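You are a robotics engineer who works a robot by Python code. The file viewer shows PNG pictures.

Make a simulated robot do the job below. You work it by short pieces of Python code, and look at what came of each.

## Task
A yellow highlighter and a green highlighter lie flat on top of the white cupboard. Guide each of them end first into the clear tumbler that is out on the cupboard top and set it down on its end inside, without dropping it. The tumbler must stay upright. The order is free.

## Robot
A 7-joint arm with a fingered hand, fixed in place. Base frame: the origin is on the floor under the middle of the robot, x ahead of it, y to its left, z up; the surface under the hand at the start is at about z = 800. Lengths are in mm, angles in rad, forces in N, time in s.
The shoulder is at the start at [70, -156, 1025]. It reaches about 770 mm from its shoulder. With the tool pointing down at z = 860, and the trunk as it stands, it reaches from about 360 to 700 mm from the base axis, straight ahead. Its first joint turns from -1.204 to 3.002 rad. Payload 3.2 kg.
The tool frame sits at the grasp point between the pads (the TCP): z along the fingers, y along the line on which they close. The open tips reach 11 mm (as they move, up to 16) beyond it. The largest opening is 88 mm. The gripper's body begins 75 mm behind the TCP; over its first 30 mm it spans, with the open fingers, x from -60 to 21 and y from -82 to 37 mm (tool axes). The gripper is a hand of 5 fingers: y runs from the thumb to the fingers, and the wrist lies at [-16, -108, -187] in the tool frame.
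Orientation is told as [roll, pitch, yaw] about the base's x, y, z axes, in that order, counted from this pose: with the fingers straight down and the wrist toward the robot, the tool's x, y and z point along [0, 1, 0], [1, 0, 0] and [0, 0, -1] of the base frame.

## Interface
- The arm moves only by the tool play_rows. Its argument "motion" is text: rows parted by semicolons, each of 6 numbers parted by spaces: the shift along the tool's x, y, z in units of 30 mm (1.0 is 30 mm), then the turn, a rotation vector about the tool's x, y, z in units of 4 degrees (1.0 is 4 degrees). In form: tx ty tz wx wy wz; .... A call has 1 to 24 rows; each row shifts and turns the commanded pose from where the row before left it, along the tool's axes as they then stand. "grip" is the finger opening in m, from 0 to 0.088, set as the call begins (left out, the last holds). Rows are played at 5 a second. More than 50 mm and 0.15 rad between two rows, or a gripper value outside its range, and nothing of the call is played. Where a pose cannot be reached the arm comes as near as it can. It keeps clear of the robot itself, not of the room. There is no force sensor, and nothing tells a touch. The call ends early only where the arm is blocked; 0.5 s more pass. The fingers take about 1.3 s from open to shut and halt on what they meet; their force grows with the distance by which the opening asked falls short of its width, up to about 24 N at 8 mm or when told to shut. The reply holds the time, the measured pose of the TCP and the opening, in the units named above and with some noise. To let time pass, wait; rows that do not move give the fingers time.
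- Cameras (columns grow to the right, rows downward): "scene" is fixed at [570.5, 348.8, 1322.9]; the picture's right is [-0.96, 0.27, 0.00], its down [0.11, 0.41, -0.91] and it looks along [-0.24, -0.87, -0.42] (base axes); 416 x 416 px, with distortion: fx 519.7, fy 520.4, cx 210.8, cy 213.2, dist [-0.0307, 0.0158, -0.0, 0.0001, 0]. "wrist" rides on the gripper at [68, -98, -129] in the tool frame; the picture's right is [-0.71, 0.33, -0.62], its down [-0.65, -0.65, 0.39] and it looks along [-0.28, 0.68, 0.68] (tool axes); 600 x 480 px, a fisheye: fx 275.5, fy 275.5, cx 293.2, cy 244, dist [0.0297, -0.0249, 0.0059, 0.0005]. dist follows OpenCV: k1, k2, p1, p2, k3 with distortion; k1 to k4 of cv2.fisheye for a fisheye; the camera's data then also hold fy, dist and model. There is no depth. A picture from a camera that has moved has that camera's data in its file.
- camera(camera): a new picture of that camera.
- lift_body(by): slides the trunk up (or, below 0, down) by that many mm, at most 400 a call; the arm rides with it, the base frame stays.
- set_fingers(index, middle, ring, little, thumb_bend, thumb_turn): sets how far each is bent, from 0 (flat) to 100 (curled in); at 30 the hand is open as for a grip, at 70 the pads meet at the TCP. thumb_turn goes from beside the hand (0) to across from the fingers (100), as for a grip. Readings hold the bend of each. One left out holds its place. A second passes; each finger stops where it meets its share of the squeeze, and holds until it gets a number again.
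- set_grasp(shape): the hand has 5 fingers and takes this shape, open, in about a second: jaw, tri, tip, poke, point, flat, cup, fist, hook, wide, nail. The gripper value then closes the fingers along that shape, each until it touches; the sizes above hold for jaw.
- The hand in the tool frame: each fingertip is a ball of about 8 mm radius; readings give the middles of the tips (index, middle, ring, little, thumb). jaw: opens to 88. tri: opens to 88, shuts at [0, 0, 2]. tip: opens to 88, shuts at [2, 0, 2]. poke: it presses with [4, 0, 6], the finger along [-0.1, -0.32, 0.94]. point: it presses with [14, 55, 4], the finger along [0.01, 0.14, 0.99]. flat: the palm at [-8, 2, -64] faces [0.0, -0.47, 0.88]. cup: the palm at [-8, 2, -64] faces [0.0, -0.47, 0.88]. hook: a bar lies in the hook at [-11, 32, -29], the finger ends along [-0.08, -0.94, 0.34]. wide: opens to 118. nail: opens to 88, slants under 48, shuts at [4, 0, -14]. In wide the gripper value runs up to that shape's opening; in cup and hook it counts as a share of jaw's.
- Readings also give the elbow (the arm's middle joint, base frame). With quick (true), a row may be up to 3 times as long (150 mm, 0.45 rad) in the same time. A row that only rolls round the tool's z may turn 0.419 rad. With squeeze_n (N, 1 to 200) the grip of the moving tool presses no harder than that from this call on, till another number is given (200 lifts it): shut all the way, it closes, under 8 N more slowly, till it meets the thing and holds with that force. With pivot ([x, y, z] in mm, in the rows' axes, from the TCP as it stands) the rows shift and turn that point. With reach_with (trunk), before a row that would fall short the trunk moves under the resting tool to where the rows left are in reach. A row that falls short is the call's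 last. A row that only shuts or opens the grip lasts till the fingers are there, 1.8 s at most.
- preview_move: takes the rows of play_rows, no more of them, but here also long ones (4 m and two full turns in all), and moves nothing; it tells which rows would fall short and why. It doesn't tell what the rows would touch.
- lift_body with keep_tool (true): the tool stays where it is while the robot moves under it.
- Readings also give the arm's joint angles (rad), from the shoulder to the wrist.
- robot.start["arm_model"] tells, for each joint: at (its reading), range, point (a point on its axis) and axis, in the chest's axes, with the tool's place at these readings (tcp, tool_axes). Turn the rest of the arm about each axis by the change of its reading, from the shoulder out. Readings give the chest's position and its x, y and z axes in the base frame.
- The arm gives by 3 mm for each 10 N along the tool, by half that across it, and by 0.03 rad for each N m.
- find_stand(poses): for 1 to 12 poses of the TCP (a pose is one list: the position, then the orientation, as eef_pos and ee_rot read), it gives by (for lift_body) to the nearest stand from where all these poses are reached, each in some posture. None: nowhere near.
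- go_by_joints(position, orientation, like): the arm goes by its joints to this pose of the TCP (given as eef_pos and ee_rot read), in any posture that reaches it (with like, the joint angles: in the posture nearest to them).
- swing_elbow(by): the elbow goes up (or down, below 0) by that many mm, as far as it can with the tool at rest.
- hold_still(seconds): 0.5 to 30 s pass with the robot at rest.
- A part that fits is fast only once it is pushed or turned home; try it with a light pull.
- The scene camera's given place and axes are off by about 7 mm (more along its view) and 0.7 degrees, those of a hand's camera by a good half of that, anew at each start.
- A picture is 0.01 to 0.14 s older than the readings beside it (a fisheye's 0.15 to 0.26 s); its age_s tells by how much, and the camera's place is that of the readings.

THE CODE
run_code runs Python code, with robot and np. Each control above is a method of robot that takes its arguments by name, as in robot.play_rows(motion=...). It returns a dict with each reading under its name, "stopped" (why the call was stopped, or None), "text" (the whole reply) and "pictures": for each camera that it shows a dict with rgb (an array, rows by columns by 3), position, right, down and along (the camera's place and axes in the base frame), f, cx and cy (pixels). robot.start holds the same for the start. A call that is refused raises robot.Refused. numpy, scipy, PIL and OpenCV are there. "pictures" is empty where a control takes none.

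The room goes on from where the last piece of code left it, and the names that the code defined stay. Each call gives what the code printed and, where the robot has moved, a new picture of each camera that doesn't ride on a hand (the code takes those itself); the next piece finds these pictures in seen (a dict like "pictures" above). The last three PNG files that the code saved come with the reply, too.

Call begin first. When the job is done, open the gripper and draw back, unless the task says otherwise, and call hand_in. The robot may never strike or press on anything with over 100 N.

Request:
begin()

```text
The code runs in /workdir/runs/start0.
clock: 0.0
eef_pos: [316.1, -444.2, 1186.3]
ee_rot: [0.001, 0.0, -0.001]
finger_gap: 88.0
shape: jaw
bend: [30.0, 30.0, 30.0, 30.0, 30.0, 98.0]
fingertips: [[9.3, 50.4, -0.7], [-9.6, 52.6, 2.7], [-28.0, 51.3, -0.5], [-45.7, 47.2, -20.2], [-0.2, -51.6, 2.0]]
joint angles: [2.609, 0.005, -1.763, 1.244, -1.895, 1.862, 1.805]
elbow: [192.4, -186.5, 1240.1]
trunk travel left (down, up): [-650.0, 190.0]
chest position: [1.0, -1.9, 1024.8]
chest axes: [[1.0, -0.0002, -0.0002], [0.0002, 1.0, 0.0016], [0.0002, -0.0016, 1.0]]
at 0 s; pictures: scene
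```

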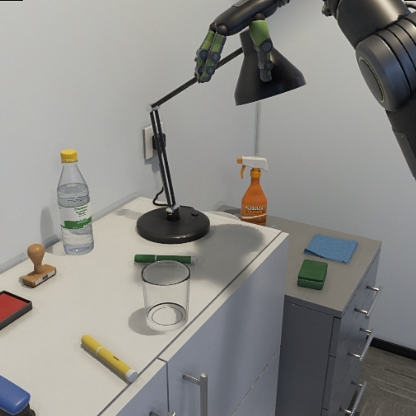

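```python
import pprint
from PIL import Image
s=robot.start
for k,v in s.items():
    if k!='pictures': print(k, v)
for k,v in s['pictures'].items():
    print(k,{a:(b if a!='rgb' else b.shape) for a,b in v.items()})
w=robot.camera(camera='wrist')
print(w['text'])
for k,v in w['pictures'].items():
    print(k,{a:(b if a!='rgb' else b.shape) for a,b in v.items()})
Image.fromarray(w['pictures']['wrist']['rgb']).resize((1200,960),Image.LANCZOS).save('w.png')
Image.fromarray(s['pictures']['scene']['rgb']).resize((1248,1248),Image.LANCZOS).save('s.png')
```

```text
stopped None
text clock: 0.0
eef_pos: [316.1, -444.2, 1186.3]
ee_rot: [0.001, 0.0, -0.001]
finger_gap: 88.0
shape: jaw
bend: [30.0, 30.0, 30.0, 30.0, 30.0, 98.0]
fingertips: [[9.3, 50.4, -0.7], [-9.6, 52.6, 2.7], [-28.0, 51.3, -0.5], [-45.7, 47.2, -20.2], [-0.2, -51.6, 2.0]]
joint angles: [2.609, 0.005, -1.763, 1.244, -1.895, 1.862, 1.805]
elbow: [192.4, -186.5, 1240.1]
trunk travel left (down, up): [-650.0, 190.0]
chest position: [1.0, -1.9, 1024.8]
chest axes: [[1.0, -0.0002, -0.0002], [0.0002, 1.0, 0.0016], [0.0002, -0.0016, 1.0]]
clock 0.0
eef_pos [316.1, -444.2, 1186.3]
ee_rot [0.001, 0.0, -0.001]
finger_gap 88.0
shape jaw
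bend [30.0, 30.0, 30.0, 30.0, 30.0, 98.0]
fingertips [[9.3, 50.4, -0.7], [-9.6, 52.6, 2.7], [-28.0, 51.3, -0.5], [-45.7, 47.2, -20.2], [-0.2, -51.6, 2.0]]
joint angles [2.609, 0.005, -1.763, 1.244, -1.895, 1.862, 1.805]
elbow [192.4, -186.5, 1240.1]
trunk travel left (down, up) [-650.0, 190.0]
chest position [1.0, -1.9, 1024.8]
chest axes [[1.0, -0.0002, -0.0002], [0.0002, 1.0, 0.0016], [0.0002, -0.0016, 1.0]]
arm_model {'at': [2.60857, 0.00506, -1.76278, 1.24425, -1.89613, 1.86157, 1.80519], 'range': [[-1.15192, 2.96706], [-0.40143, 2.56563], [-2.56563, 2.56563], [0.03491, 2.51327], [-2.86234, 2.86234], [-2.00713, 2.00713], [-3.00197, 3.00197]], 'point': [[69.8, -88.5, 0.4], [69.8, -154.1, 0.5], [107.7, -154.4, 64.7], [191.4, -182.6, 217.2], [206.9, -263.9, 274.7], [207.9, -455.4, 349.8], [241.0, -455.5, 305.9]], 'axis': [[0.0, -1.0, 0.0016], [0.8613, -0.0008, -0.5081], [0.508, -0.0037, 0.8613], [0.845, -0.1915, -0.4993], [0.0049, -0.9308, 0.3654], [0.7768, 0.2337, 0.5848], [0.6019, -0.0023, -0.7986]], 'slides': [False, False, False, False, False, False, False], 'tcp': [315.7, -439.7, 163.0], 'tool_axes': [[0.0002, 1.0, -0.0027], [1.0, -0.0002, 0.0001], [0.0001, -0.0027, -1.0]]}
scene {'position': array([ 570.5,  348.8, 1322.9]), 'right': array([-0.9639,  0.2663,  0.    ]), 'down': array([ 0.1123,  0.4067, -0.9066]), 'along': array([-0.2414, -0.8739, -0.4219]), 'f': 519.7, 'cx': 210.8, 'cy': 213.2, 'fy': 520.4, 'dist': array([-0.0307,  0.0158, -0.    ,  0.0001,  0.    ]), 'model': 'radial', 'age_s': 0.031, 'rgb': (416, 416, 3)}
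wrist {'position': array([ 217.8, -375. , 1314. ]), 'right': array([ 0.33  , -0.7083,  0.624 ]), 'down': array([-0.655 , -0.6479, -0.3891]), 'along': array([ 0.6799, -0.2803, -0.6777]), 'f': 275.5, 'cx': 293.2, 'cy': 244.0, 'fy': 275.5, 'dist': array([ 0.0297, -0.0249,  0.0059,  0.0005]), 'model': 'fisheye', 'age_s': 0.237, 'rgb': (480, 600, 3)}
taken
wrist {'position': array([ 217.8, -375. , 1314. ]), 'right': array([ 0.33  , -0.7083,  0.624 ]), 'down': array([-0.655 , -0.6479, -0.3891]), 'along': array([ 0.6799, -0.2803, -0.6777]), 'f': 275.5, 'cx': 293.2, 'cy': 244.0, 'fy': 275.5, 'dist': array([ 0.0297, -0.0249,  0.0059,  0.0005]), 'model': 'fisheye', 'age_s': 0.237, 'rgb': (480, 600, 3)}
at 0 s; pictures: w.png, s.png
```

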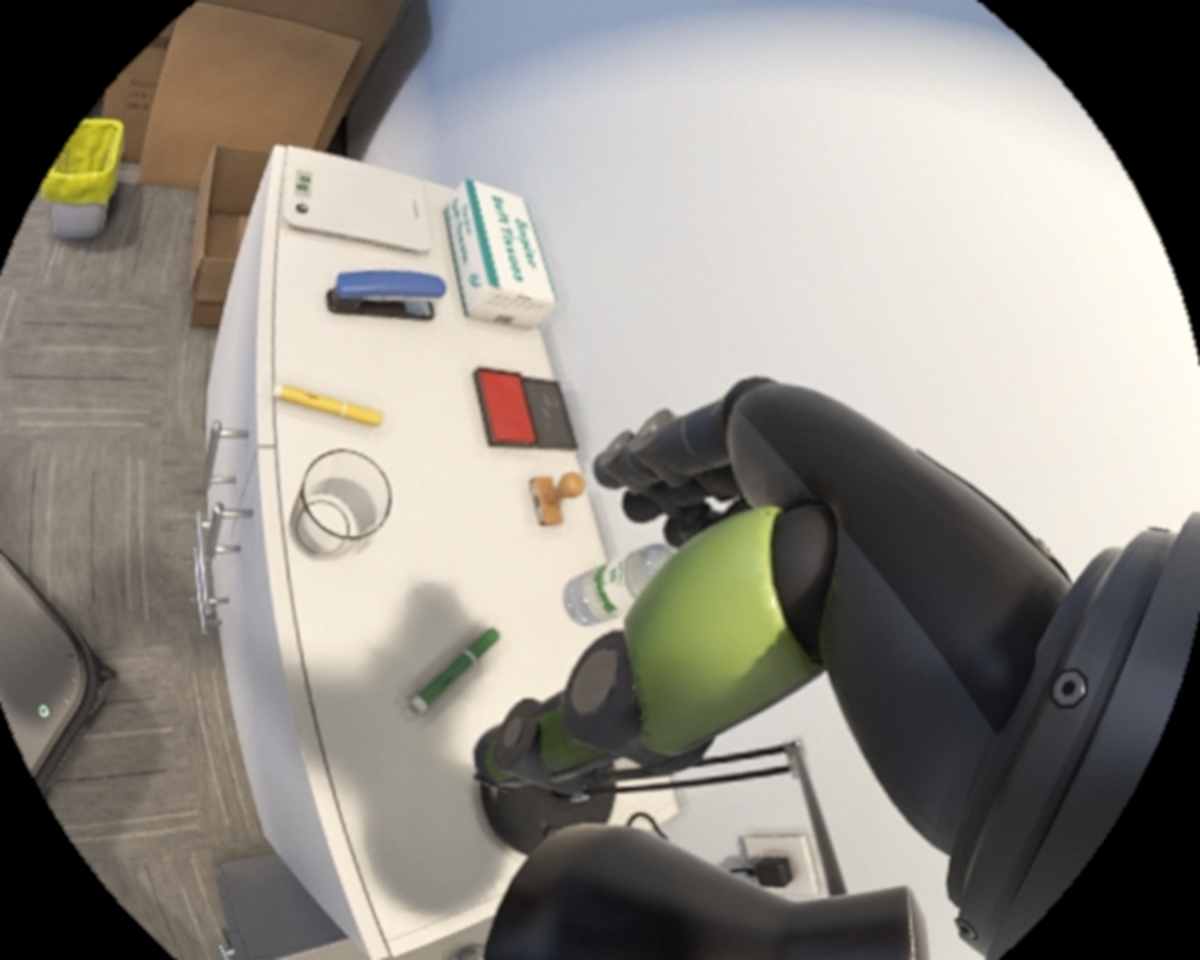

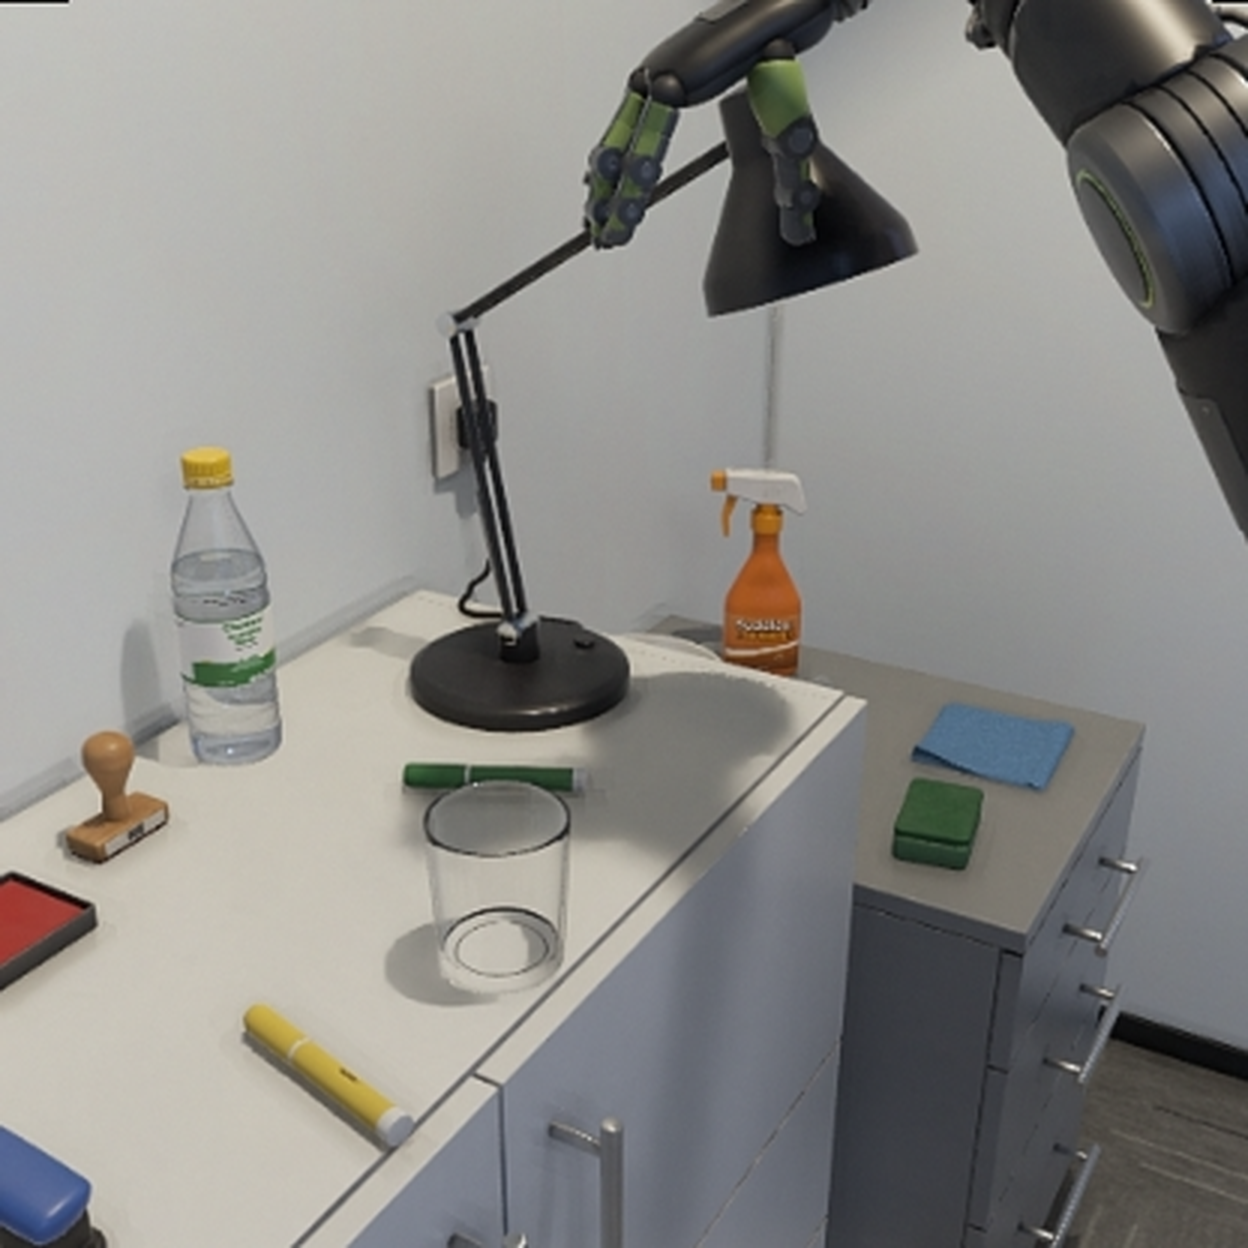

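```python
import cv2, time
from scipy.spatial.transform import Rotation as Rot
np.set_printoptions(precision=3,suppress=True,linewidth=160)
def Kmat(c): return np.array([[c['f'],0,c['cx']],[0,c['fy'],c['cy']],[0,0,1.]])
def Rc(c):
    M=np.array([c['right'],c['down'],c['along']]).T
    u,_,vt=np.linalg.svd(M); return u@vt
def ray(c,uv):
    p=np.array(uv,float).reshape(1,1,2)
    if c['model']=='fisheye':
        x=(uv[0]-c['cx'])/c['f']; y=(uv[1]-c['cy'])/c['fy']; td=np.hypot(x,y); k=c['dist']; t=td
        for i in range(20):
            t=td/(1+k[0]*t**2+k[1]*t**4+k[2]*t**6+k[3]*t**8)
        d=np.array([x/td*np.sin(t),y/td*np.sin(t),np.cos(t)])
    else:
        n=cv2.undistortPoints(p,Kmat(c),np.array(c['dist'],float)).ravel(); d=np.array([n[0],n[1],1.])
    d=Rc(c)@d
    return np.array(c['position'],float), d/np.linalg.norm(d)
def proj(c,P):
    P=np.atleast_2d(np.array(P,float)); q=(P-np.array(c['position']))@Rc(c)
    if c['model']=='fisheye':
        r=np.hypot(q[:,0],q[:,1]); t=np.arctan2(r,q[:,2]); k=c['dist']
        td=t*(1+k[0]*t**2+k[1]*t**4+k[2]*t**6+k[3]*t**8)
        return np.c_[c['cx']+c['f']*td*q[:,0]/r, c['cy']+c['fy']*td*q[:,1]/r]
    return cv2.projectPoints(q,np.zeros(3),np.zeros(3),Kmat(c),np.array(c['dist'],float))[0].reshape(-1,2)
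def onz(c,uv,z):
    o,d=ray(c,uv); return o+d*(z-o[2])/d[2]
def tri(obs):
    A=np.zeros((3,3));b=np.zeros(3);rs=[]
    for c,uv in obs:
        o,d=ray(c,uv);M=np.eye(3)-np.outer(d,d);A+=M;b+=M@o;rs.append((o,M))
    P=np.linalg.solve(A,b)
    return P,np.array([np.linalg.norm(M@(P-o)) for o,M in rs])
S0=s['pictures']['scene'];W0=w['pictures']['wrist']
def sp(u,v,k=3): return ((u+.5)/k-.5,(v+.5)/k-.5)
pts={'ycap':((252,1018),(381,419)),'yend':((400,1128),(277,391)),'yband':((298,1048),(345,410)),'gcap':((404,776),(497,632)),'gend':((588,781),(415,708)),'gband':((467,775),(471,657)),
'rim':((498,818),(346,494)),'bot':((501,948),(324,524)),'stamp':((107,756),(571,485)),'doorgap':((497,1085),(259,447)),'corner':((866,702),(372,962)),'lampelbow':((449,323),(795,748)),'lampbase':((520,660),(549,795))}
for k,(a,b) in pts.items():
    print(k,tri([(S0,sp(*a)),(W0,sp(*b,2))]))
```

```text
ycap (array([ 588.478, -326.372,  807.298]), array([0.085, 0.085]))
yend (array([ 524.949, -224.451,  807.658]), array([0.918, 0.918]))
yband (array([ 565.811, -291.679,  809.366]), array([2.062, 2.062]))
gcap (array([ 477.215, -568.8  ,  800.042]), array([0.615, 0.615]))
gend (array([ 357.619, -532.135,  797.411]), array([1.084, 1.084]))
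gband (array([ 435.766, -556.431,  800.773]), array([0.351, 0.351]))
rim (array([ 448.585, -357.184,  885.98 ]), array([1.917, 1.917]))
bot (array([ 450.622, -356.117,  803.241]), array([1.462, 1.462]))
stamp (array([ 660.568, -542.767,  857.112]), array([1.345, 1.345]))
doorgap (array([ 471.327, -253.9  ,  795.631]), array([3.136, 3.136]))
corner (array([ 113.217, -619.523,  779.875]), array([5.864, 5.864]))
lampelbow (array([ 405.871, -747.216, 1062.73 ]), array([3.257, 3.257]))
lampbase (array([ 359.383, -715.125,  798.519]), array([8.642, 8.642]))
at 0 s; pictures: none, as the robot has not moved
```

```python
R0=np.array([[0,1,0],[1,0,0],[0,0,-1.]]).T
def rot2R(e): return Rot.from_euler('xyz',e).as_matrix()@R0
def R2rot(R): return Rot.from_matrix(R@R0.T).as_euler('xyz')
last=dict(s)
def upd(r):
    global last
    if 'eef_pos' in r: last=r
    return r
def cur(): return np.array(last['eef_pos'],float), rot2R(last['ee_rot'])
def rows_to(p0,Ra,p1,Rb,step=25,astep=0.1,n=None):
    rv=Rot.from_matrix(Ra.T@Rb).as_rotvec()
    if n is None: n=int(max(1,np.ceil(np.linalg.norm(p1-p0)/step),np.ceil(np.linalg.norm(rv)/astep)))
    out=[];R=Ra.copy();dR=Rot.from_rotvec(rv/n).as_matrix()
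    for i in range(n):
        t=R.T@((p1-p0)/n)
        out.append(np.r_[t/30,np.degrees(rv/n)/4]);R=R@dR
    return out
def fmt(rows): return '; '.join(' '.join('%.5f'%x for x in r) for r in rows)
def show(r=None):
    r=r or last
    print('t',r['clock'],'pos',r['eef_pos'],'rot',r['ee_rot'],'gap',r['finger_gap'],'stopped',r['stopped'],'\n q',r['joint angles'],'elbow',r['elbow'],'chest',r['chest position'],'\n bend',r['bend'],'tips',r['fingertips'])
def move(p1,Rb=None,step=25,astep=0.1,verbose=True,**kw):
    p0,Ra=cur()
    if Rb is None: Rb=Ra
    rows=rows_to(p0,Ra,np.array(p1,float),Rb,step,astep)
    for i in range(0,len(rows),24):
        r=upd(robot.play_rows(motion=fmt(rows[i:i+24]),**kw))
        if r['stopped']: print('STOPPED',r['text']);break
    if verbose: show()
    return r
AM=s['arm_model'];q0=np.array(AM['at']);QR=np.array(AM['range']);AP=np.array(AM['point']);AA=np.array(AM['axis']);AA/=np.linalg.norm(AA,axis=1)[:,None]
def fk(q,chest=(1.0,-1.9,1024.8)):
    R=np.eye(3);t=np.zeros(3);P=[];A=[]
    for i in range(7):
        P.append(R@AP[i]+t);A.append(R@AA[i])
        Ri=Rot.from_rotvec(AA[i]*(q[i]-q0[i])).as_matrix()
        t=t+R@(AP[i]-Ri@AP[i]);R=R@Ri
    c=np.array(chest)
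    return R@np.array(AM['tcp'])+t+c, R@np.array(AM['tool_axes']).T, np.array(P)+c, np.array(A)
print(fk(q0))
def crop(c,box,k,name):
    im=Image.fromarray(c['rgb']).crop(box); im.resize((im.width*k,im.height*k),Image.BICUBIC).save(name)
crop(S0,(60,235,220,395),7,'a.png');crop(W0,(120,170,280,380),5,'b.png')
print(tri([(S0,sp(735,95)),(W0,sp(910,930,2))]))
print(tri([(S0,sp(706,315)),(W0,sp(560,828,2))]))
print(tri([(S0,sp(234,745)),(W0,sp(585,600,2))]))
```

```text
(array([ 316.7, -441.6, 1187.8]), array([[ 0.   ,  1.   ,  0.   ],
       [ 1.   , -0.   , -0.003],
       [-0.003,  0.   , -1.   ]]), array([[  70.8,  -90.4, 1025.2],
       [  70.8, -156. , 1025.3],
       [ 108.7, -156.3, 1089.5],
       [ 192.4, -184.5, 1242. ],
       [ 207.9, -265.8, 1299.5],
       [ 208.9, -457.3, 1374.6],
       [ 242. , -457.4, 1330.7]]), array([[ 0.   , -1.   ,  0.002],
       [ 0.861, -0.001, -0.508],
       [ 0.508, -0.004,  0.861],
       [ 0.845, -0.192, -0.499],
       [ 0.005, -0.931,  0.365],
       [ 0.777,  0.234,  0.585],
       [ 0.602, -0.002, -0.799]]))
(array([ 241.529, -613.389, 1226.24 ]), array([3.904, 3.904]))
(array([ 271.512, -533.135, 1100.449]), array([10.906, 10.906]))
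(array([ 586.766, -653.568,  795.911]), array([2.113, 2.113]))
at 0 s; pictures: a.png, b.png
```

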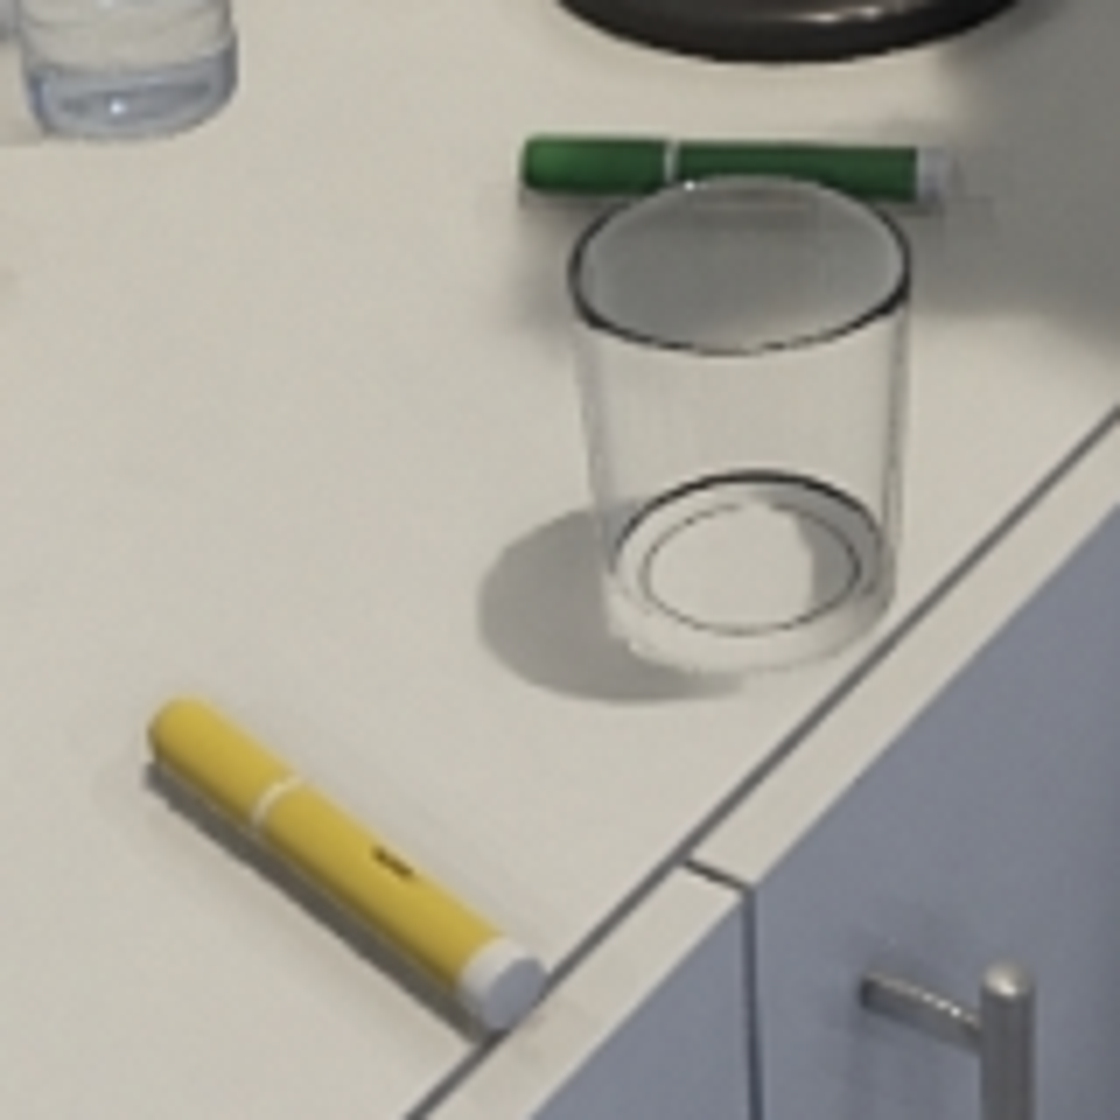

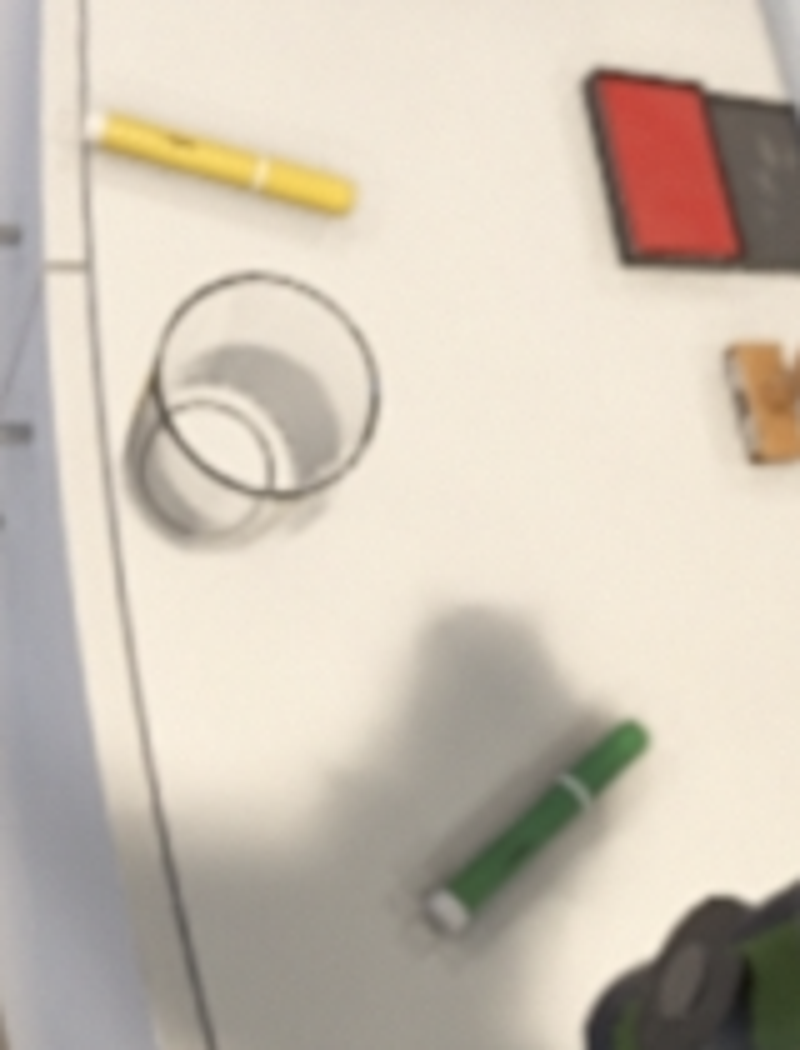

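```python
pics=[]
def snap(name=None,k=2,cam='wrist'):
    r=robot.camera(camera=cam);c=r['pictures'][cam];c['pose']=cur();pics.append(c)
    if name: Image.fromarray(c['rgb']).resize((c['rgb'].shape[1]*k,c['rgb'].shape[0]*k),Image.BICUBIC).save(name)
    return c
p,R=cur()
print(robot.preview_move(motion=fmt(rows_to(p,R,np.array([400,-230,1130.]),R)))['text'])
move([400,-230,1130])
W1=snap('w1.png')
```

```text
would fall short: row 5, 7, 8, 9, 10 (row 5: the arm would meet the robot's body; short by 22.0 mm and 0.0 rad; another posture of the arm reaches the last pose; with reach_with the robot looks for a place from which the rows are in reach)
fingertips at the last pose, as now bent (base frame): [[450.0, -219.0, 1130.0], [452.0, -238.0, 1126.0], [451.0, -256.0, 1130.0], [447.0, -274.0, 1149.0], [348.0, -228.0, 1127.0]]
t 2.2 pos [355.4, -347.4, 1159.2] rot [0.003, 0.0, -0.001] gap 88.0 stopped None 
 q [2.349, -0.353, -1.894, 1.625, -1.724, 1.929, 1.822] elbow [236.5, -96.0, 1202.5] chest [1.2, -1.5, 1024.9] 
 bend [30.0, 30.0, 30.0, 30.0, 30.0, 98.0] tips [[9.3, 50.4, -0.7], [-9.6, 52.6, 2.7], [-28.0, 51.3, -0.5], [-45.7, 47.2, -20.2], [-0.2, -51.6, 2.0]]
at 2 s; pictures: scene, w1.png
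```

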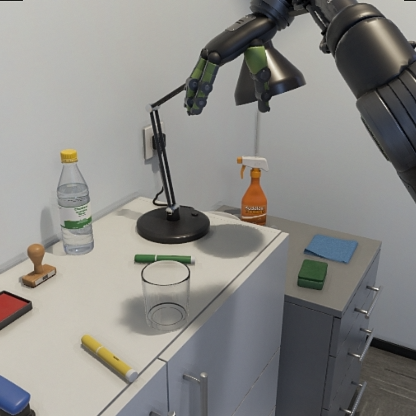

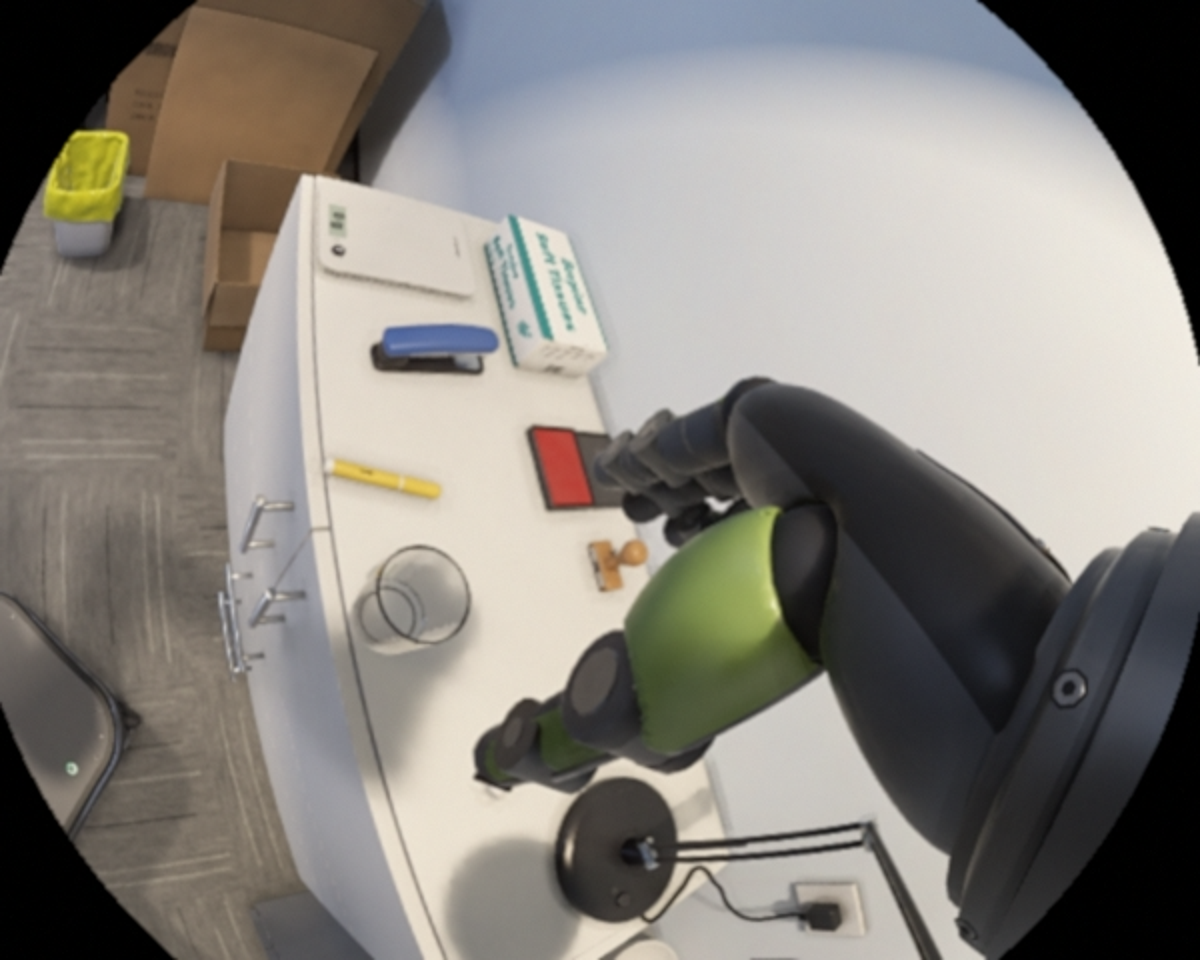

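```python
from scipy.optimize import least_squares
def ik(p,R,seed,chest=(1.0,-1.9,1024.8),w=0.02,ref=None):
    mid=QR.mean(1);half=(QR[:,1]-QR[:,0])/2
    def f(q):
        pp,RR,P,A=fk(q,chest)
        reg=w*((q-mid)/half)**3 if ref is None else w*(q-ref)
        return np.r_[(pp-p)/100,Rot.from_matrix(RR.T@R).as_rotvec()*2,reg]
    r=least_squares(f,np.clip(seed,QR[:,0]+.02,QR[:,1]-.02),bounds=(QR[:,0]+.01,QR[:,1]-.01),max_nfev=60)
    return r.x,np.linalg.norm(r.fun[:6])
rng=np.random.default_rng(0)
def iks(p,R,n=10,chest=(1.0,-1.9,1024.8)):
    out=[]
    for i in range(n):
        q,e=ik(np.array(p,float),R,rng.uniform(QR[:,0],QR[:,1])*0.8,chest)
        if e<0.02 and all(np.abs(q-o).max()>0.3 for o in out): out.append(q)
    for q in out:
        P=fk(q,chest)[2]
        print('   q',q,'margin %.2f'%np.min(np.minimum(q-QR[:,0],QR[:,1]-q)),'elbow',P[3].round(),'wrist',P[5].round())
    return out
def Ry(a): return Rot.from_euler('y',a,degrees=True).as_matrix()
def RT(yaw,tilt=0): return rot2R([0,0,np.radians(yaw)])@Ry(tilt)
t0=time.time()
for name,p,R in [('yellow grasp cap',(580,-314,805),RT(32)),('green grasp -107',(372,-536,805),RT(-107)),('green grasp 73',(465,-565,805),RT(73)),('put A yaw0',(449,-357,912),RT(0,-80)),('put A yaw-60',(449,-357,912),RT(-60,-80)),('put B yaw-40',(449,-357,912),RT(-40,40))]:
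    print(name,R[:,0]);iks(p,R,8)
print(time.time()-t0)
```

```text
yellow grasp cap [-0.53   0.848  0.   ]
   q [ 1.853  1.123  1.047  1.218 -0.943 -0.828 -0.717] margin 1.11 elbow [ 199. -369. 1048.] wrist [ 497. -385.  992.]
   q [ 2.116  0.162 -0.596  1.218 -1.86   0.98   1.399] margin 0.56 elbow [ 290. -212. 1131.] wrist [ 497. -385.  992.]
   q [ 2.276  0.629 -0.022  1.218  0.329 -0.683 -1.363] margin 0.69 elbow [ 242. -303. 1134.] wrist [ 497. -385.  992.]
green grasp -107 [ 0.956 -0.292  0.   ]
   q [ 1.86  -0.13  -1.191  1.637 -2.293  0.683 -2.408] margin 0.27 elbow [ 313. -149. 1086.] wrist [ 388. -428.  992.]
   q [ 2.577  0.514 -0.53   1.637  2.077  0.783 -1.204] margin 0.39 elbow [ 203. -290. 1190.] wrist [ 388. -428.  992.]
   q [ 2.234  0.105 -0.838  1.638 -0.076 -0.538  1.335] margin 0.51 elbow [ 275. -203. 1161.] wrist [ 388. -428.  992.]
   q [ 1.696  1.62   1.348  1.637 -2.195 -1.679  1.882] margin 0.33 elbow [  87. -406. 1021.] wrist [ 388. -428.  992.]
   q [ 2.361  0.232 -0.721  1.638 -0.476 -0.579  1.607] margin 0.61 elbow [ 253. -231. 1179.] wrist [ 388. -428.  992.]
   q [ 1.742  1.621  1.304  1.637  0.944  1.681 -1.26 ] margin 0.33 elbow [  86. -406. 1021.] wrist [ 388. -428.  992.]
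green grasp 73 [-0.956  0.292  0.   ]
put A yaw0 [ 0.     0.174 -0.985]
   q [ 2.673  0.112 -0.046  2.308 -2.254 -1.253  1.347] margin 0.21 elbow [ 207. -185. 1233.] wrist [ 341. -176.  960.]
   q [ 2.56   1.022  0.262  2.308  0.385  1.727 -2.412] margin 0.21 elbow [ 168. -364. 1124.] wrist [ 341. -176.  960.]
   q [ 2.675  0.171 -0.031  2.308  0.863  1.292 -1.828] margin 0.21 elbow [ 206. -199. 1231.] wrist [ 341. -176.  960.]
   q [ 2.617  0.876  0.179  2.308 -2.655 -1.673  0.846] margin 0.21 elbow [ 176. -343. 1153.] wrist [ 341. -176.  960.]
put A yaw-60 [ 0.15   0.087 -0.985]
   q [ 2.101 -0.046 -0.115  1.213 -1.13  -1.696  0.815] margin 0.31 elbow [ 299. -148. 1127.] wrist [ 552. -173.  960.]
   q [ 0.893 -0.371 -2.556  1.212 -2.144  1.625  2.962] margin 0.01 elbow [270. -81. 895.] wrist [ 552. -173.  960.]
put B yaw-40 [0.492 0.587 0.643]
   q [ 1.822  2.066  1.456  2.152  1.443  0.817 -2.082] margin 0.36 elbow [ -19. -388.  999.] wrist [ 281. -389. 1045.]
   q [-0.642  0.944 -2.13   2.152 -1.893 -1.127  0.973] margin 0.36 elbow [   7. -371.  915.] wrist [ 281. -389. 1045.]
   q [ 1.599 -0.391 -1.615  2.152 -0.716  1.749  2.422] margin 0.01 elbow [ 311.  -87. 1033.] wrist [ 281. -389. 1045.]
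   q [ 2.596 -0.082 -0.959  2.152  1.824 -1.016 -1.162] margin 0.32 elbow [ 214. -158. 1230.] wrist [ 281. -389. 1045.]
11.222433090209961
at 2 s; pictures: none, as the robot has not moved
```

```python
def swivel_elbow(p,R,phi,chest):
    Sh=AP[1]+np.array(chest); Wr=np.array(p)+R@WT
    L1=np.linalg.norm(AP[3]-AP[1]);L2=np.linalg.norm(AP[5]-AP[3]);d=np.linalg.norm(Wr-Sh);u=(Wr-Sh)/d
    a=(L1**2-L2**2+d*d)/(2*d);h=np.sqrt(max(L1**2-a*a,0))
    dn=np.array([0,0,-1.]);dn-=u*(dn@u);dn/=np.linalg.norm(dn);out=np.cross(dn,u)
    return Sh+a*u+h*(np.cos(phi)*dn+np.sin(phi)*out)
WT=np.array(AM['tool_axes'])@(AP[5]-np.array(AM['tcp']));print(WT)
def ik_e(p,R,E,seed,chest):
    def f(q):
        pp,RR,P,A=fk(q,chest)
        return np.r_[(pp-p)/100,Rot.from_matrix(RR.T@R).as_rotvec()*2,(P[3]-E)/1000]
    r=least_squares(f,seed,method='lm',max_nfev=400)
    return r.x,np.linalg.norm(r.fun[:6])
def wrap(q): return (q+np.pi)%(2*np.pi)-np.pi
def flip(q): q=q.copy();q[4]+=np.pi;q[5]*=-1;q[6]+=np.pi;return wrap(q)
def marg(q): return np.min(np.minimum(q-QR[:,0],QR[:,1]-q))
def table(p,R,chest=(1.0,-1.9,1024.8),phis=(20,50,80,110)):
    out={}
    for ph in phis:
        E=swivel_elbow(p,R,np.radians(ph),chest)
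        q,e=ik_e(np.array(p,float),R,E,np.array([1.0,0.7,0.3,1.4,0,-0.8,0.]),chest);q=wrap(q)
        if q[5]>0:q=flip(q)
        print('  ph',ph,'e %.3f'%e,'elb',fk(q,chest)[2][3].round(),q.round(2),'m %.2f'%marg(q),'| flip',flip(q)[4:].round(2),'m %.2f'%marg(flip(q)));out[ph]=q
    return out
for name,p,R in [('yellow grasp cap',(580,-314,805),RT(32)),('yellow grasp white end tilt',(531,-234,805),RT(32,40)),('green grasp -107',(372,-536,805),RT(-107)),('green grasp -107 cap tilt',(465,-565,805),RT(-107,40)),('put A yaw0',(449,-357,912),RT(0,80)),('put A yaw-60',(449,-357,912),RT(-60,80)),('put B yaw-40',(449,-357,912),RT(-40,-40)),('put B yaw0',(449,-357,912),RT(0,-40))]:
    print(name,R[:,0],(np.array(p)+R@WT).round());table(p,R)
```

```text
[ -16.226 -107.778 -186.768]
yellow grasp cap [-0.53   0.848  0.   ] [ 497. -385.  992.]
  ph 20 e 0.000 elb [ 228. -292.  886.] [ 0.71  0.57 -3.04  1.22 -2.28 -1.55 -0.75] m -0.48 | flip [0.86 1.55 2.39] m -0.48
  ph 50 e 0.000 elb [ 204. -343.  925.] [ 0.77  0.89  2.79  1.22 -1.85 -1.32 -0.62] m -0.22 | flip [1.29 1.32 2.52] m -0.22
  ph 80 e 0.000 elb [ 194. -371.  988.] [ 1.17  1.13  2.03  1.22 -1.41 -1.05 -0.6 ] m 0.54 | flip [1.73 1.05 2.54] m 0.46
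  ph 110 e 0.000 elb [ 201. -367. 1056.] [ 1.93  1.1   0.93  1.22 -0.87 -0.8  -0.74] m 1.04 | flip [2.27 0.8  2.4 ] m 0.59
yellow grasp white end tilt [-0.406  0.65   0.643] [ 510. -403.  938.]
  ph 20 e 0.000 elb [ 233. -289.  889.] [ 0.74  0.55 -3.06  1.   -1.85 -1.76 -0.46] m -0.50 | flip [1.29 1.76 2.69] m -0.50
  ph 50 e 0.000 elb [ 215. -330.  920.] [ 0.79  0.82  2.73  1.   -1.38 -1.54 -0.45] m -0.17 | flip [1.77 1.54 2.7 ] m -0.17
  ph 80 e 0.000 elb [ 212. -355.  968.] [ 1.1   1.02  2.04  1.   -0.89 -1.34 -0.54] m 0.53 | flip [2.25 1.34 2.6 ] m 0.40
  ph 110 e 0.000 elb [ 222. -355. 1022.] [ 1.63  1.03  1.14  1.   -0.36 -1.2  -0.73] m 0.80 | flip [2.78 1.2  2.41] m 0.08
green grasp -107 [ 0.956 -0.292  0.   ] [ 388. -428.  992.]
  ph 20 e 0.000 elb [ 152. -307.  843.] [-2.85  2.54  0.49  1.64  2.87 -1.96  1.09] m -1.69 | flip [-0.28  1.96 -2.05] m -1.69
  ph 50 e 0.000 elb [ 106. -367.  896.] [-3.08  2.16  0.33  1.64 -2.88 -1.96  1.46] m -1.92 | flip [ 0.26  1.96 -1.68] m -1.92
  ph 80 e 0.000 elb [  86. -402.  980.] [ 2.87  1.77  0.32  1.64 -2.39 -1.79  1.78] m 0.10 | flip [ 0.76  1.79 -1.36] m 0.10
  ph 110 e 0.000 elb [  96. -400. 1073.] [-3.12  1.35 -0.31  1.64 -1.97 -1.51  1.98] m -1.97 | flip [ 1.17  1.51 -1.16] m -1.97
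green grasp -107 cap tilt [ 0.733 -0.224  0.643] [ 370. -423.  938.]
  ph 20 e 0.000 elb [ 124. -288.  820.] [-3.    2.64  0.55  1.69  2.98 -1.32  1.58] m -1.85 | flip [-0.16  1.32 -1.57] m -1.85
  ph 50 e 0.000 elb [  81. -354.  873.] [ 3.04  2.26  0.39  1.69 -3.01 -1.32  1.94] m -0.15 | flip [ 0.13  1.32 -1.2 ] m -0.07
  ph 80 e 0.000 elb [  68. -397.  958.] [ 2.7   1.87  0.38  1.69 -2.73 -1.23  2.3 ] m 0.14 | flip [ 0.42  1.23 -0.85] m 0.26
  ph 110 e 0.000 elb [  89. -404. 1051.] [ 0.23  1.72  2.53  1.69 -2.48 -1.04  2.63] m 0.04 | flip [ 0.66  1.04 -0.51] m 0.04
put A yaw0 [0.    0.174 0.985] [ 341. -544.  928.]
  ph 20 e 0.000 elb [ 136. -331.  859.] [-2.89  2.44  0.68  1.24 -1.31 -1.73  0.2 ] m -1.74 | flip [ 1.84  1.73 -2.94] m -1.74
  ph 50 e 0.000 elb [  94. -370.  898.] [ 3.13  2.16  0.47  1.24 -0.86 -1.48  0.07] m -0.16 | flip [ 2.28  1.48 -3.07] m -0.16
  ph 80 e 0.000 elb [  77. -397.  960.] [ 2.82  1.85  0.34  1.24 -0.38 -1.32 -0.16] m 0.15 | flip [2.76 1.32 2.99] m 0.02
  ph 110 e 0.000 elb [  90. -405. 1028.] [ 0.46  1.63  2.28  1.24  0.14 -1.29 -0.44] m 0.29 | flip [-3.    1.29  2.71] m -0.13
put A yaw-60 [0.15  0.087 0.985] [ 233. -357.  928.]
  ph 20 e 0.000 elb [   9. -208.  789.] [ 2.81  3.02  0.81  2.32 -2.16 -0.81  0.97] m -0.45 | flip [ 0.98  0.81 -2.17] m -0.45
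  ph 50 e 0.000 elb [ -53. -289.  854.] [ 2.62  2.5  -2.44 -1.91  1.31 -0.37  0.98] m -1.94 | flip [-1.83  0.37 -2.16] m -1.94
  ph 80 e 0.000 elb [ -69. -352.  957.] [ 2.15  2.16 -2.33 -1.91 -0.05 -0.03  2.71] m -1.94 | flip [ 3.09  0.03 -0.43] m -1.94
  ph 110 e 0.000 elb [ -34. -378. 1071.] [ 1.19  1.93 -1.69 -1.91 -1.31 -0.37 -1.93] m -1.94 | flip [1.83 0.37 1.21] m -1.94
put B yaw-40 [ 0.492  0.587 -0.643] [ 436. -205. 1066.]
  ph 20 e 0.000 elb [ 225. -247.  851.] [ 0.6   0.38  3.08  1.89  2.53 -2.11 -0.1 ] m -0.52 | flip [-0.61  2.11  3.05] m -0.52
  ph 50 e 0.000 elb [ 207. -332.  911.] [-2.42  2.31 -0.39  1.89  3.14 -2.23  0.35] m -1.27 | flip [-0.    2.23 -2.79] m -1.27
  ph 80 e 0.000 elb [ 191. -375. 1006.] [ 1.31  1.17  1.99  1.89 -2.53 -2.11  0.79] m -0.11 | flip [ 0.61  2.11 -2.35] m -0.11
  ph 110 e 0.000 elb [ 181. -364. 1110.] [ 2.38  1.07  0.76  1.89 -2.06 -1.82  1.07] m 0.18 | flip [ 1.08  1.82 -2.07] m 0.18
put B yaw0 [ 0.     0.766 -0.643] [ 341. -249. 1066.]
  ph 20 e 0.000 elb [ 161. -271.  822.] [-2.85  2.69  0.24  2.26  3.11 -1.83 -0.49] m -1.70 | flip [-0.03  1.83  2.65] m -1.70
  ph 50 e 0.000 elb [ 119. -361.  890.] [-2.6   2.19  3.02 -1.85  0.36 -1.59 -0.12] m -1.89 | flip [-2.78  1.59  3.02] m -1.89
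  ph 80 e 0.000 elb [  89. -404.  998.] [-2.02  1.77  2.22 -1.85  0.72 -1.4   0.19] m -1.89 | flip [-2.42  1.4  -2.95] m -1.89
  ph 110 e 0.000 elb [  76. -389. 1117.] [-0.35  1.97  0.34 -1.85  1.02 -1.12  0.44] m -1.89 | flip [-2.12  1.12 -2.7 ] m -1.89
at 2 s; pictures: none, as the robot has not moved
```

```python
Z='0 0 0 0 0 0'
def grip(g,n=1,**kw):
    return upd(robot.play_rows(motion='; '.join([Z]*n),grip=g,**kw))
ims=[];ims2=[]
for sh in ['tri','tip','nail']:
    r=upd(robot.set_grasp(shape=sh));print(sh,r['finger_gap'],r['bend'],r['fingertips'])
    for g in [0.05,0.035,0.017]:
        r=grip(g);print('  ',g,r['finger_gap'],r['bend'],r['fingertips'])
    c=snap();ims.append(c['rgb'][140:480,180:520]);c=snap(cam='scene');ims2.append(c['rgb'][0:130,170:300])
Image.fromarray(np.hstack(ims)).resize((1530,510),Image.BICUBIC).save('a.png')
Image.fromarray(np.hstack(ims2)).resize((1560,520),Image.BICUBIC).save('b.png')
```

```text
tri 88.1 [30.0, 30.0, 93.0, 91.0, 30.0, 98.0] [[9.5, 50.1, -1.3], [-9.6, 52.6, 2.7], [-29.2, -4.5, -44.6], [-42.5, -7.6, -45.2], [-0.6, -53.8, 2.5]]
   0.05 49.4 [48.0, 48.0, 95.0, 96.0, 48.0, 100.0] [[10.1, 32.1, 2.6], [-9.9, 31.8, 3.0], [-28.5, -4.2, -47.1], [-42.5, -6.2, -52.6], [0.0, -32.2, 2.1]]
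   0.035 38.8 [53.0, 54.0, 95.0, 96.0, 54.0, 100.0] [[9.0, 28.7, 2.7], [-9.5, 25.1, 5.0], [-28.5, -4.2, -47.1], [-42.1, -7.0, -53.0], [-0.9, -26.8, 2.3]]
   0.017 17.3 [65.0, 67.0, 96.0, 98.0, 60.0, 100.0] [[9.2, 14.0, 1.5], [-9.8, 12.1, 1.8], [-28.1, -3.5, -49.0], [-41.8, -7.2, -53.7], [1.0, -11.0, -0.2]]
tip 84.5 [33.0, 91.0, 95.0, 96.0, 30.0, 98.0] [[2.7, 46.8, -0.5], [-10.0, -2.1, -36.9], [-28.1, -4.5, -46.8], [-42.0, -7.3, -53.0], [0.5, -51.2, 3.2]]
   0.05 45.5 [49.0, 93.0, 95.0, 96.0, 48.0, 99.0] [[1.4, 28.9, 2.2], [-10.5, -1.3, -39.9], [-28.1, -4.5, -46.8], [-42.4, -6.3, -52.0], [-0.6, -32.5, 1.8]]
   0.035 32.1 [56.0, 93.0, 95.0, 97.0, 54.0, 100.0] [[1.8, 23.0, 1.5], [-10.5, -1.3, -39.9], [-28.1, -4.5, -46.8], [-41.9, -6.3, -53.0], [0.2, -25.7, 1.1]]
   0.017 14.2 [62.0, 93.0, 95.0, 96.0, 63.0, 100.0] [[2.4, 16.0, 2.5], [-10.5, -1.3, -39.9], [-28.1, -4.5, -46.8], [-41.9, -6.3, -53.0], [-0.4, -17.5, 2.3]]
nail 86.5 [31.0, 93.0, 95.0, 96.0, 30.0, 98.0] [[1.1, 48.1, -2.3], [-10.5, -1.3, -39.9], [-28.1, -4.5, -46.8], [-41.9, -6.3, -53.0], [-0.1, -50.1, 3.1]]
   0.05 46.3 [63.0, 94.0, 96.0, 97.0, 38.0, 99.0] [[3.1, 29.7, -12.5], [-10.1, -1.2, -41.0], [-28.8, -4.4, -47.4], [-41.9, -6.3, -53.0], [1.8, -31.0, -12.6]]
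   0.035 34.5 [70.0, 93.0, 95.0, 96.0, 45.0, 100.0] [[3.1, 24.9, -14.2], [-10.0, -1.1, -40.0], [-28.0, -4.5, -48.8], [-41.9, -6.3, -53.0], [2.5, -24.6, -15.1]]
   0.017 17.6 [74.0, 93.0, 95.0, 96.0, 45.0, 100.0] [[5.1, 16.6, -14.2], [-10.0, -1.1, -40.0], [-27.9, -5.5, -46.3], [-40.5, -7.7, -53.1], [2.8, -16.8, -13.8]]
at 17 s; pictures: scene, a.png, b.png
```

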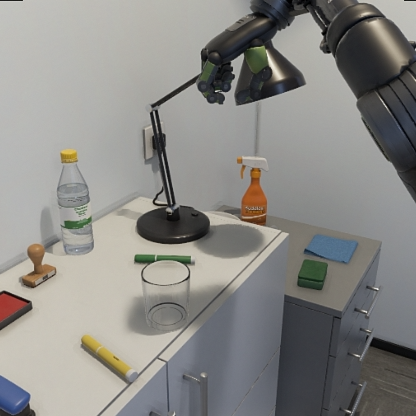

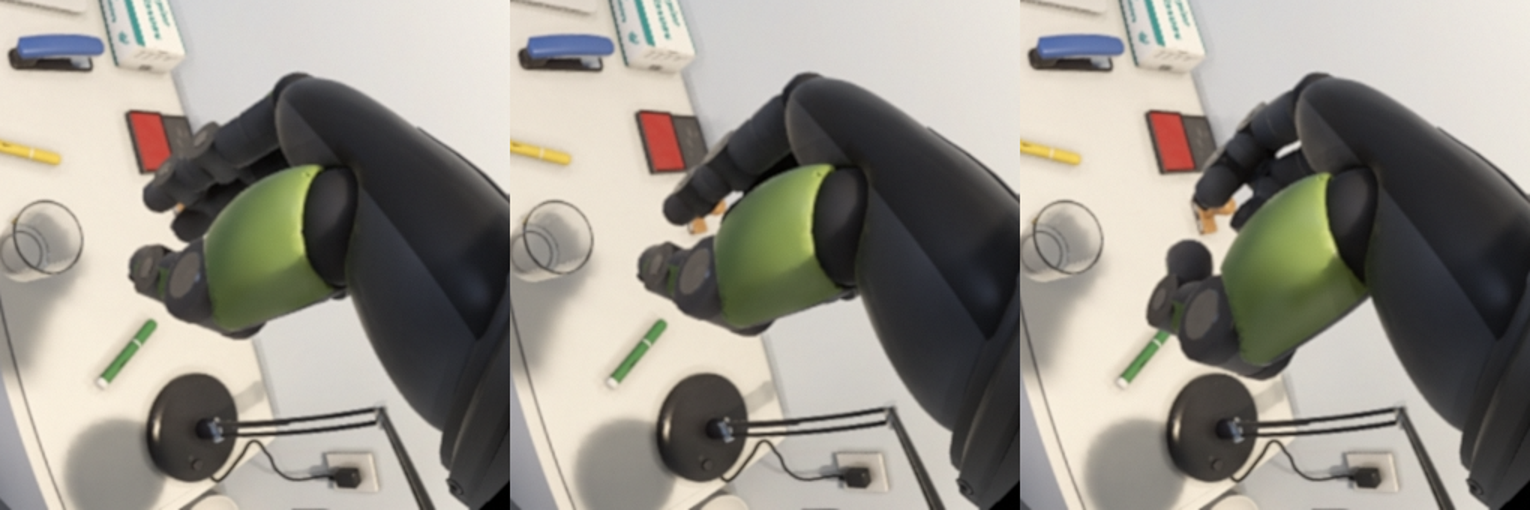

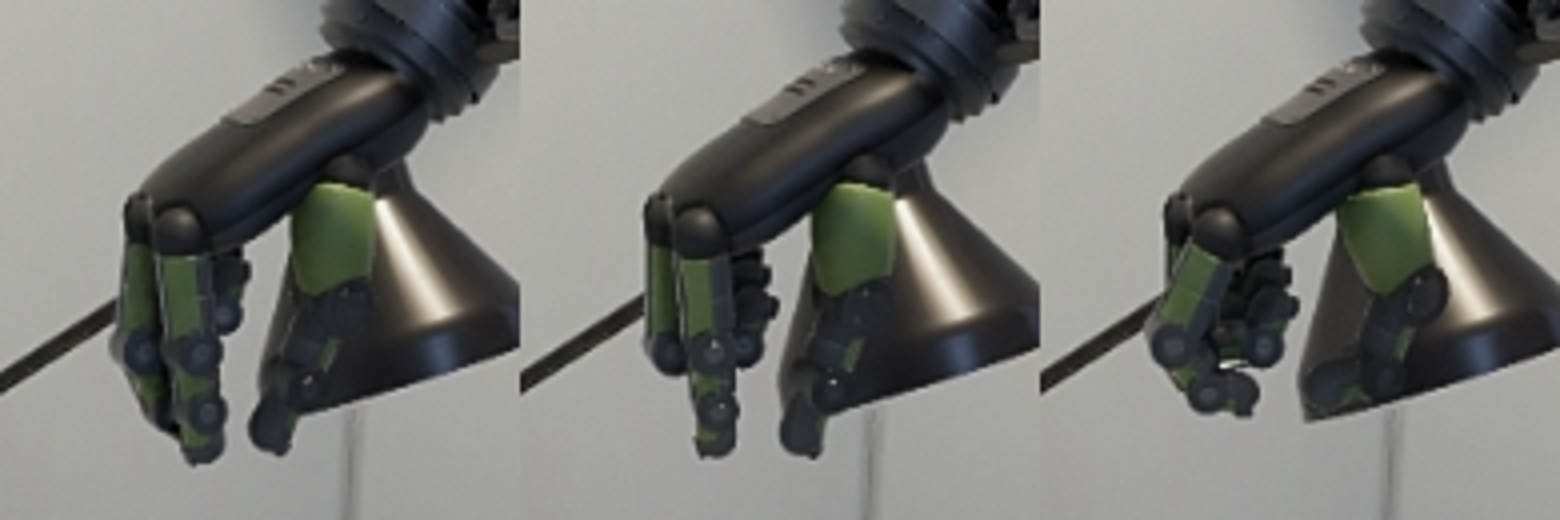

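```python
def ikn(p,R,seed,chest=None,E=None):
    chest=last['chest position'] if chest is None else chest
    seed=np.array(seed,float)
    def f(q):
        pp,RR,P,A=fk(q,chest)
        reg=(q-seed)*0.003
        return np.r_[(pp-p)/100,Rot.from_matrix(RR.T@R).as_rotvec()*2,reg,((P[3]-E)/3000 if E is not None else [])]
    r=least_squares(f,seed,method='lm',max_nfev=600)
    return r.x,np.linalg.norm(r.fun[:6])
LAMP=np.array([205,-595,1150.])
def simjoint(qa,qb,n=10):
    for t in np.linspace(0,1,n+1):
        q=np.array(qa)*(1-t)+np.array(qb)*t;p,R,P,A=fk(q,last['chest position'])
        pts=np.vstack([np.linspace(P[3],P[5],8),np.linspace(P[5],p,6),p+R@[68,-98,-129]])
        print('%.1f'%t,'tcp',p.round(),'wr',P[5].round(),'el',P[3].round(),'lamp %.0f'%np.linalg.norm(pts-LAMP,axis=1).min(),'minz %.0f'%pts[:,2].min())
pt=np.array([540,-260,1060.]);Rt=RT(10)
qt,e=ikn(pt,Rt,[1.93,1.1,0.93,1.22,-0.87,-0.8,-0.74]);print(qt,e)
simjoint(last['joint angles'],qt)
```

```text
[ 2.579  1.054  0.943  1.46  -1.245 -1.263  0.149] 1.086872988584672e-05
0.0 tcp [ 356. -344. 1162.] wr [ 248. -360. 1348.] el [ 237.  -94. 1202.] lamp 281 minz 1162
0.1 tcp [ 407. -413. 1089.] wr [ 290. -423. 1271.] el [ 243. -130. 1205.] lamp 222 minz 1089
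0.2 tcp [ 456. -453. 1012.] wr [ 328. -456. 1186.] el [ 246. -165. 1204.] lamp 189 minz 1012
0.3 tcp [ 503. -464.  941.] wr [ 364. -459. 1106.] el [ 245. -197. 1201.] lamp 214 minz 941
0.4 tcp [ 546. -449.  886.] wr [ 400. -436. 1045.] el [ 241. -226. 1195.] lamp 269 minz 886
0.5 tcp [ 583. -417.  854.] wr [ 435. -395. 1010.] el [ 234. -253. 1188.] lamp 304 minz 854
0.6 tcp [ 610. -374.  850.] wr [ 465. -348. 1008.] el [ 225. -277. 1181.] lamp 311 minz 850
0.7 tcp [ 623. -328.  873.] wr [ 486. -306. 1039.] el [ 213. -300. 1172.] lamp 296 minz 873
0.8 tcp [ 618. -290.  921.] wr [ 492. -279. 1096.] el [ 198. -322. 1163.] lamp 274 minz 921
0.9 tcp [ 591. -265.  987.] wr [ 477. -275. 1170.] el [ 181. -342. 1151.] lamp 254 minz 987
1.0 tcp [ 540. -260. 1060.] wr [ 437. -295. 1247.] el [ 161. -360. 1137.] lamp 239 minz 1060
at 17 s; pictures: none, as the robot has not moved
```

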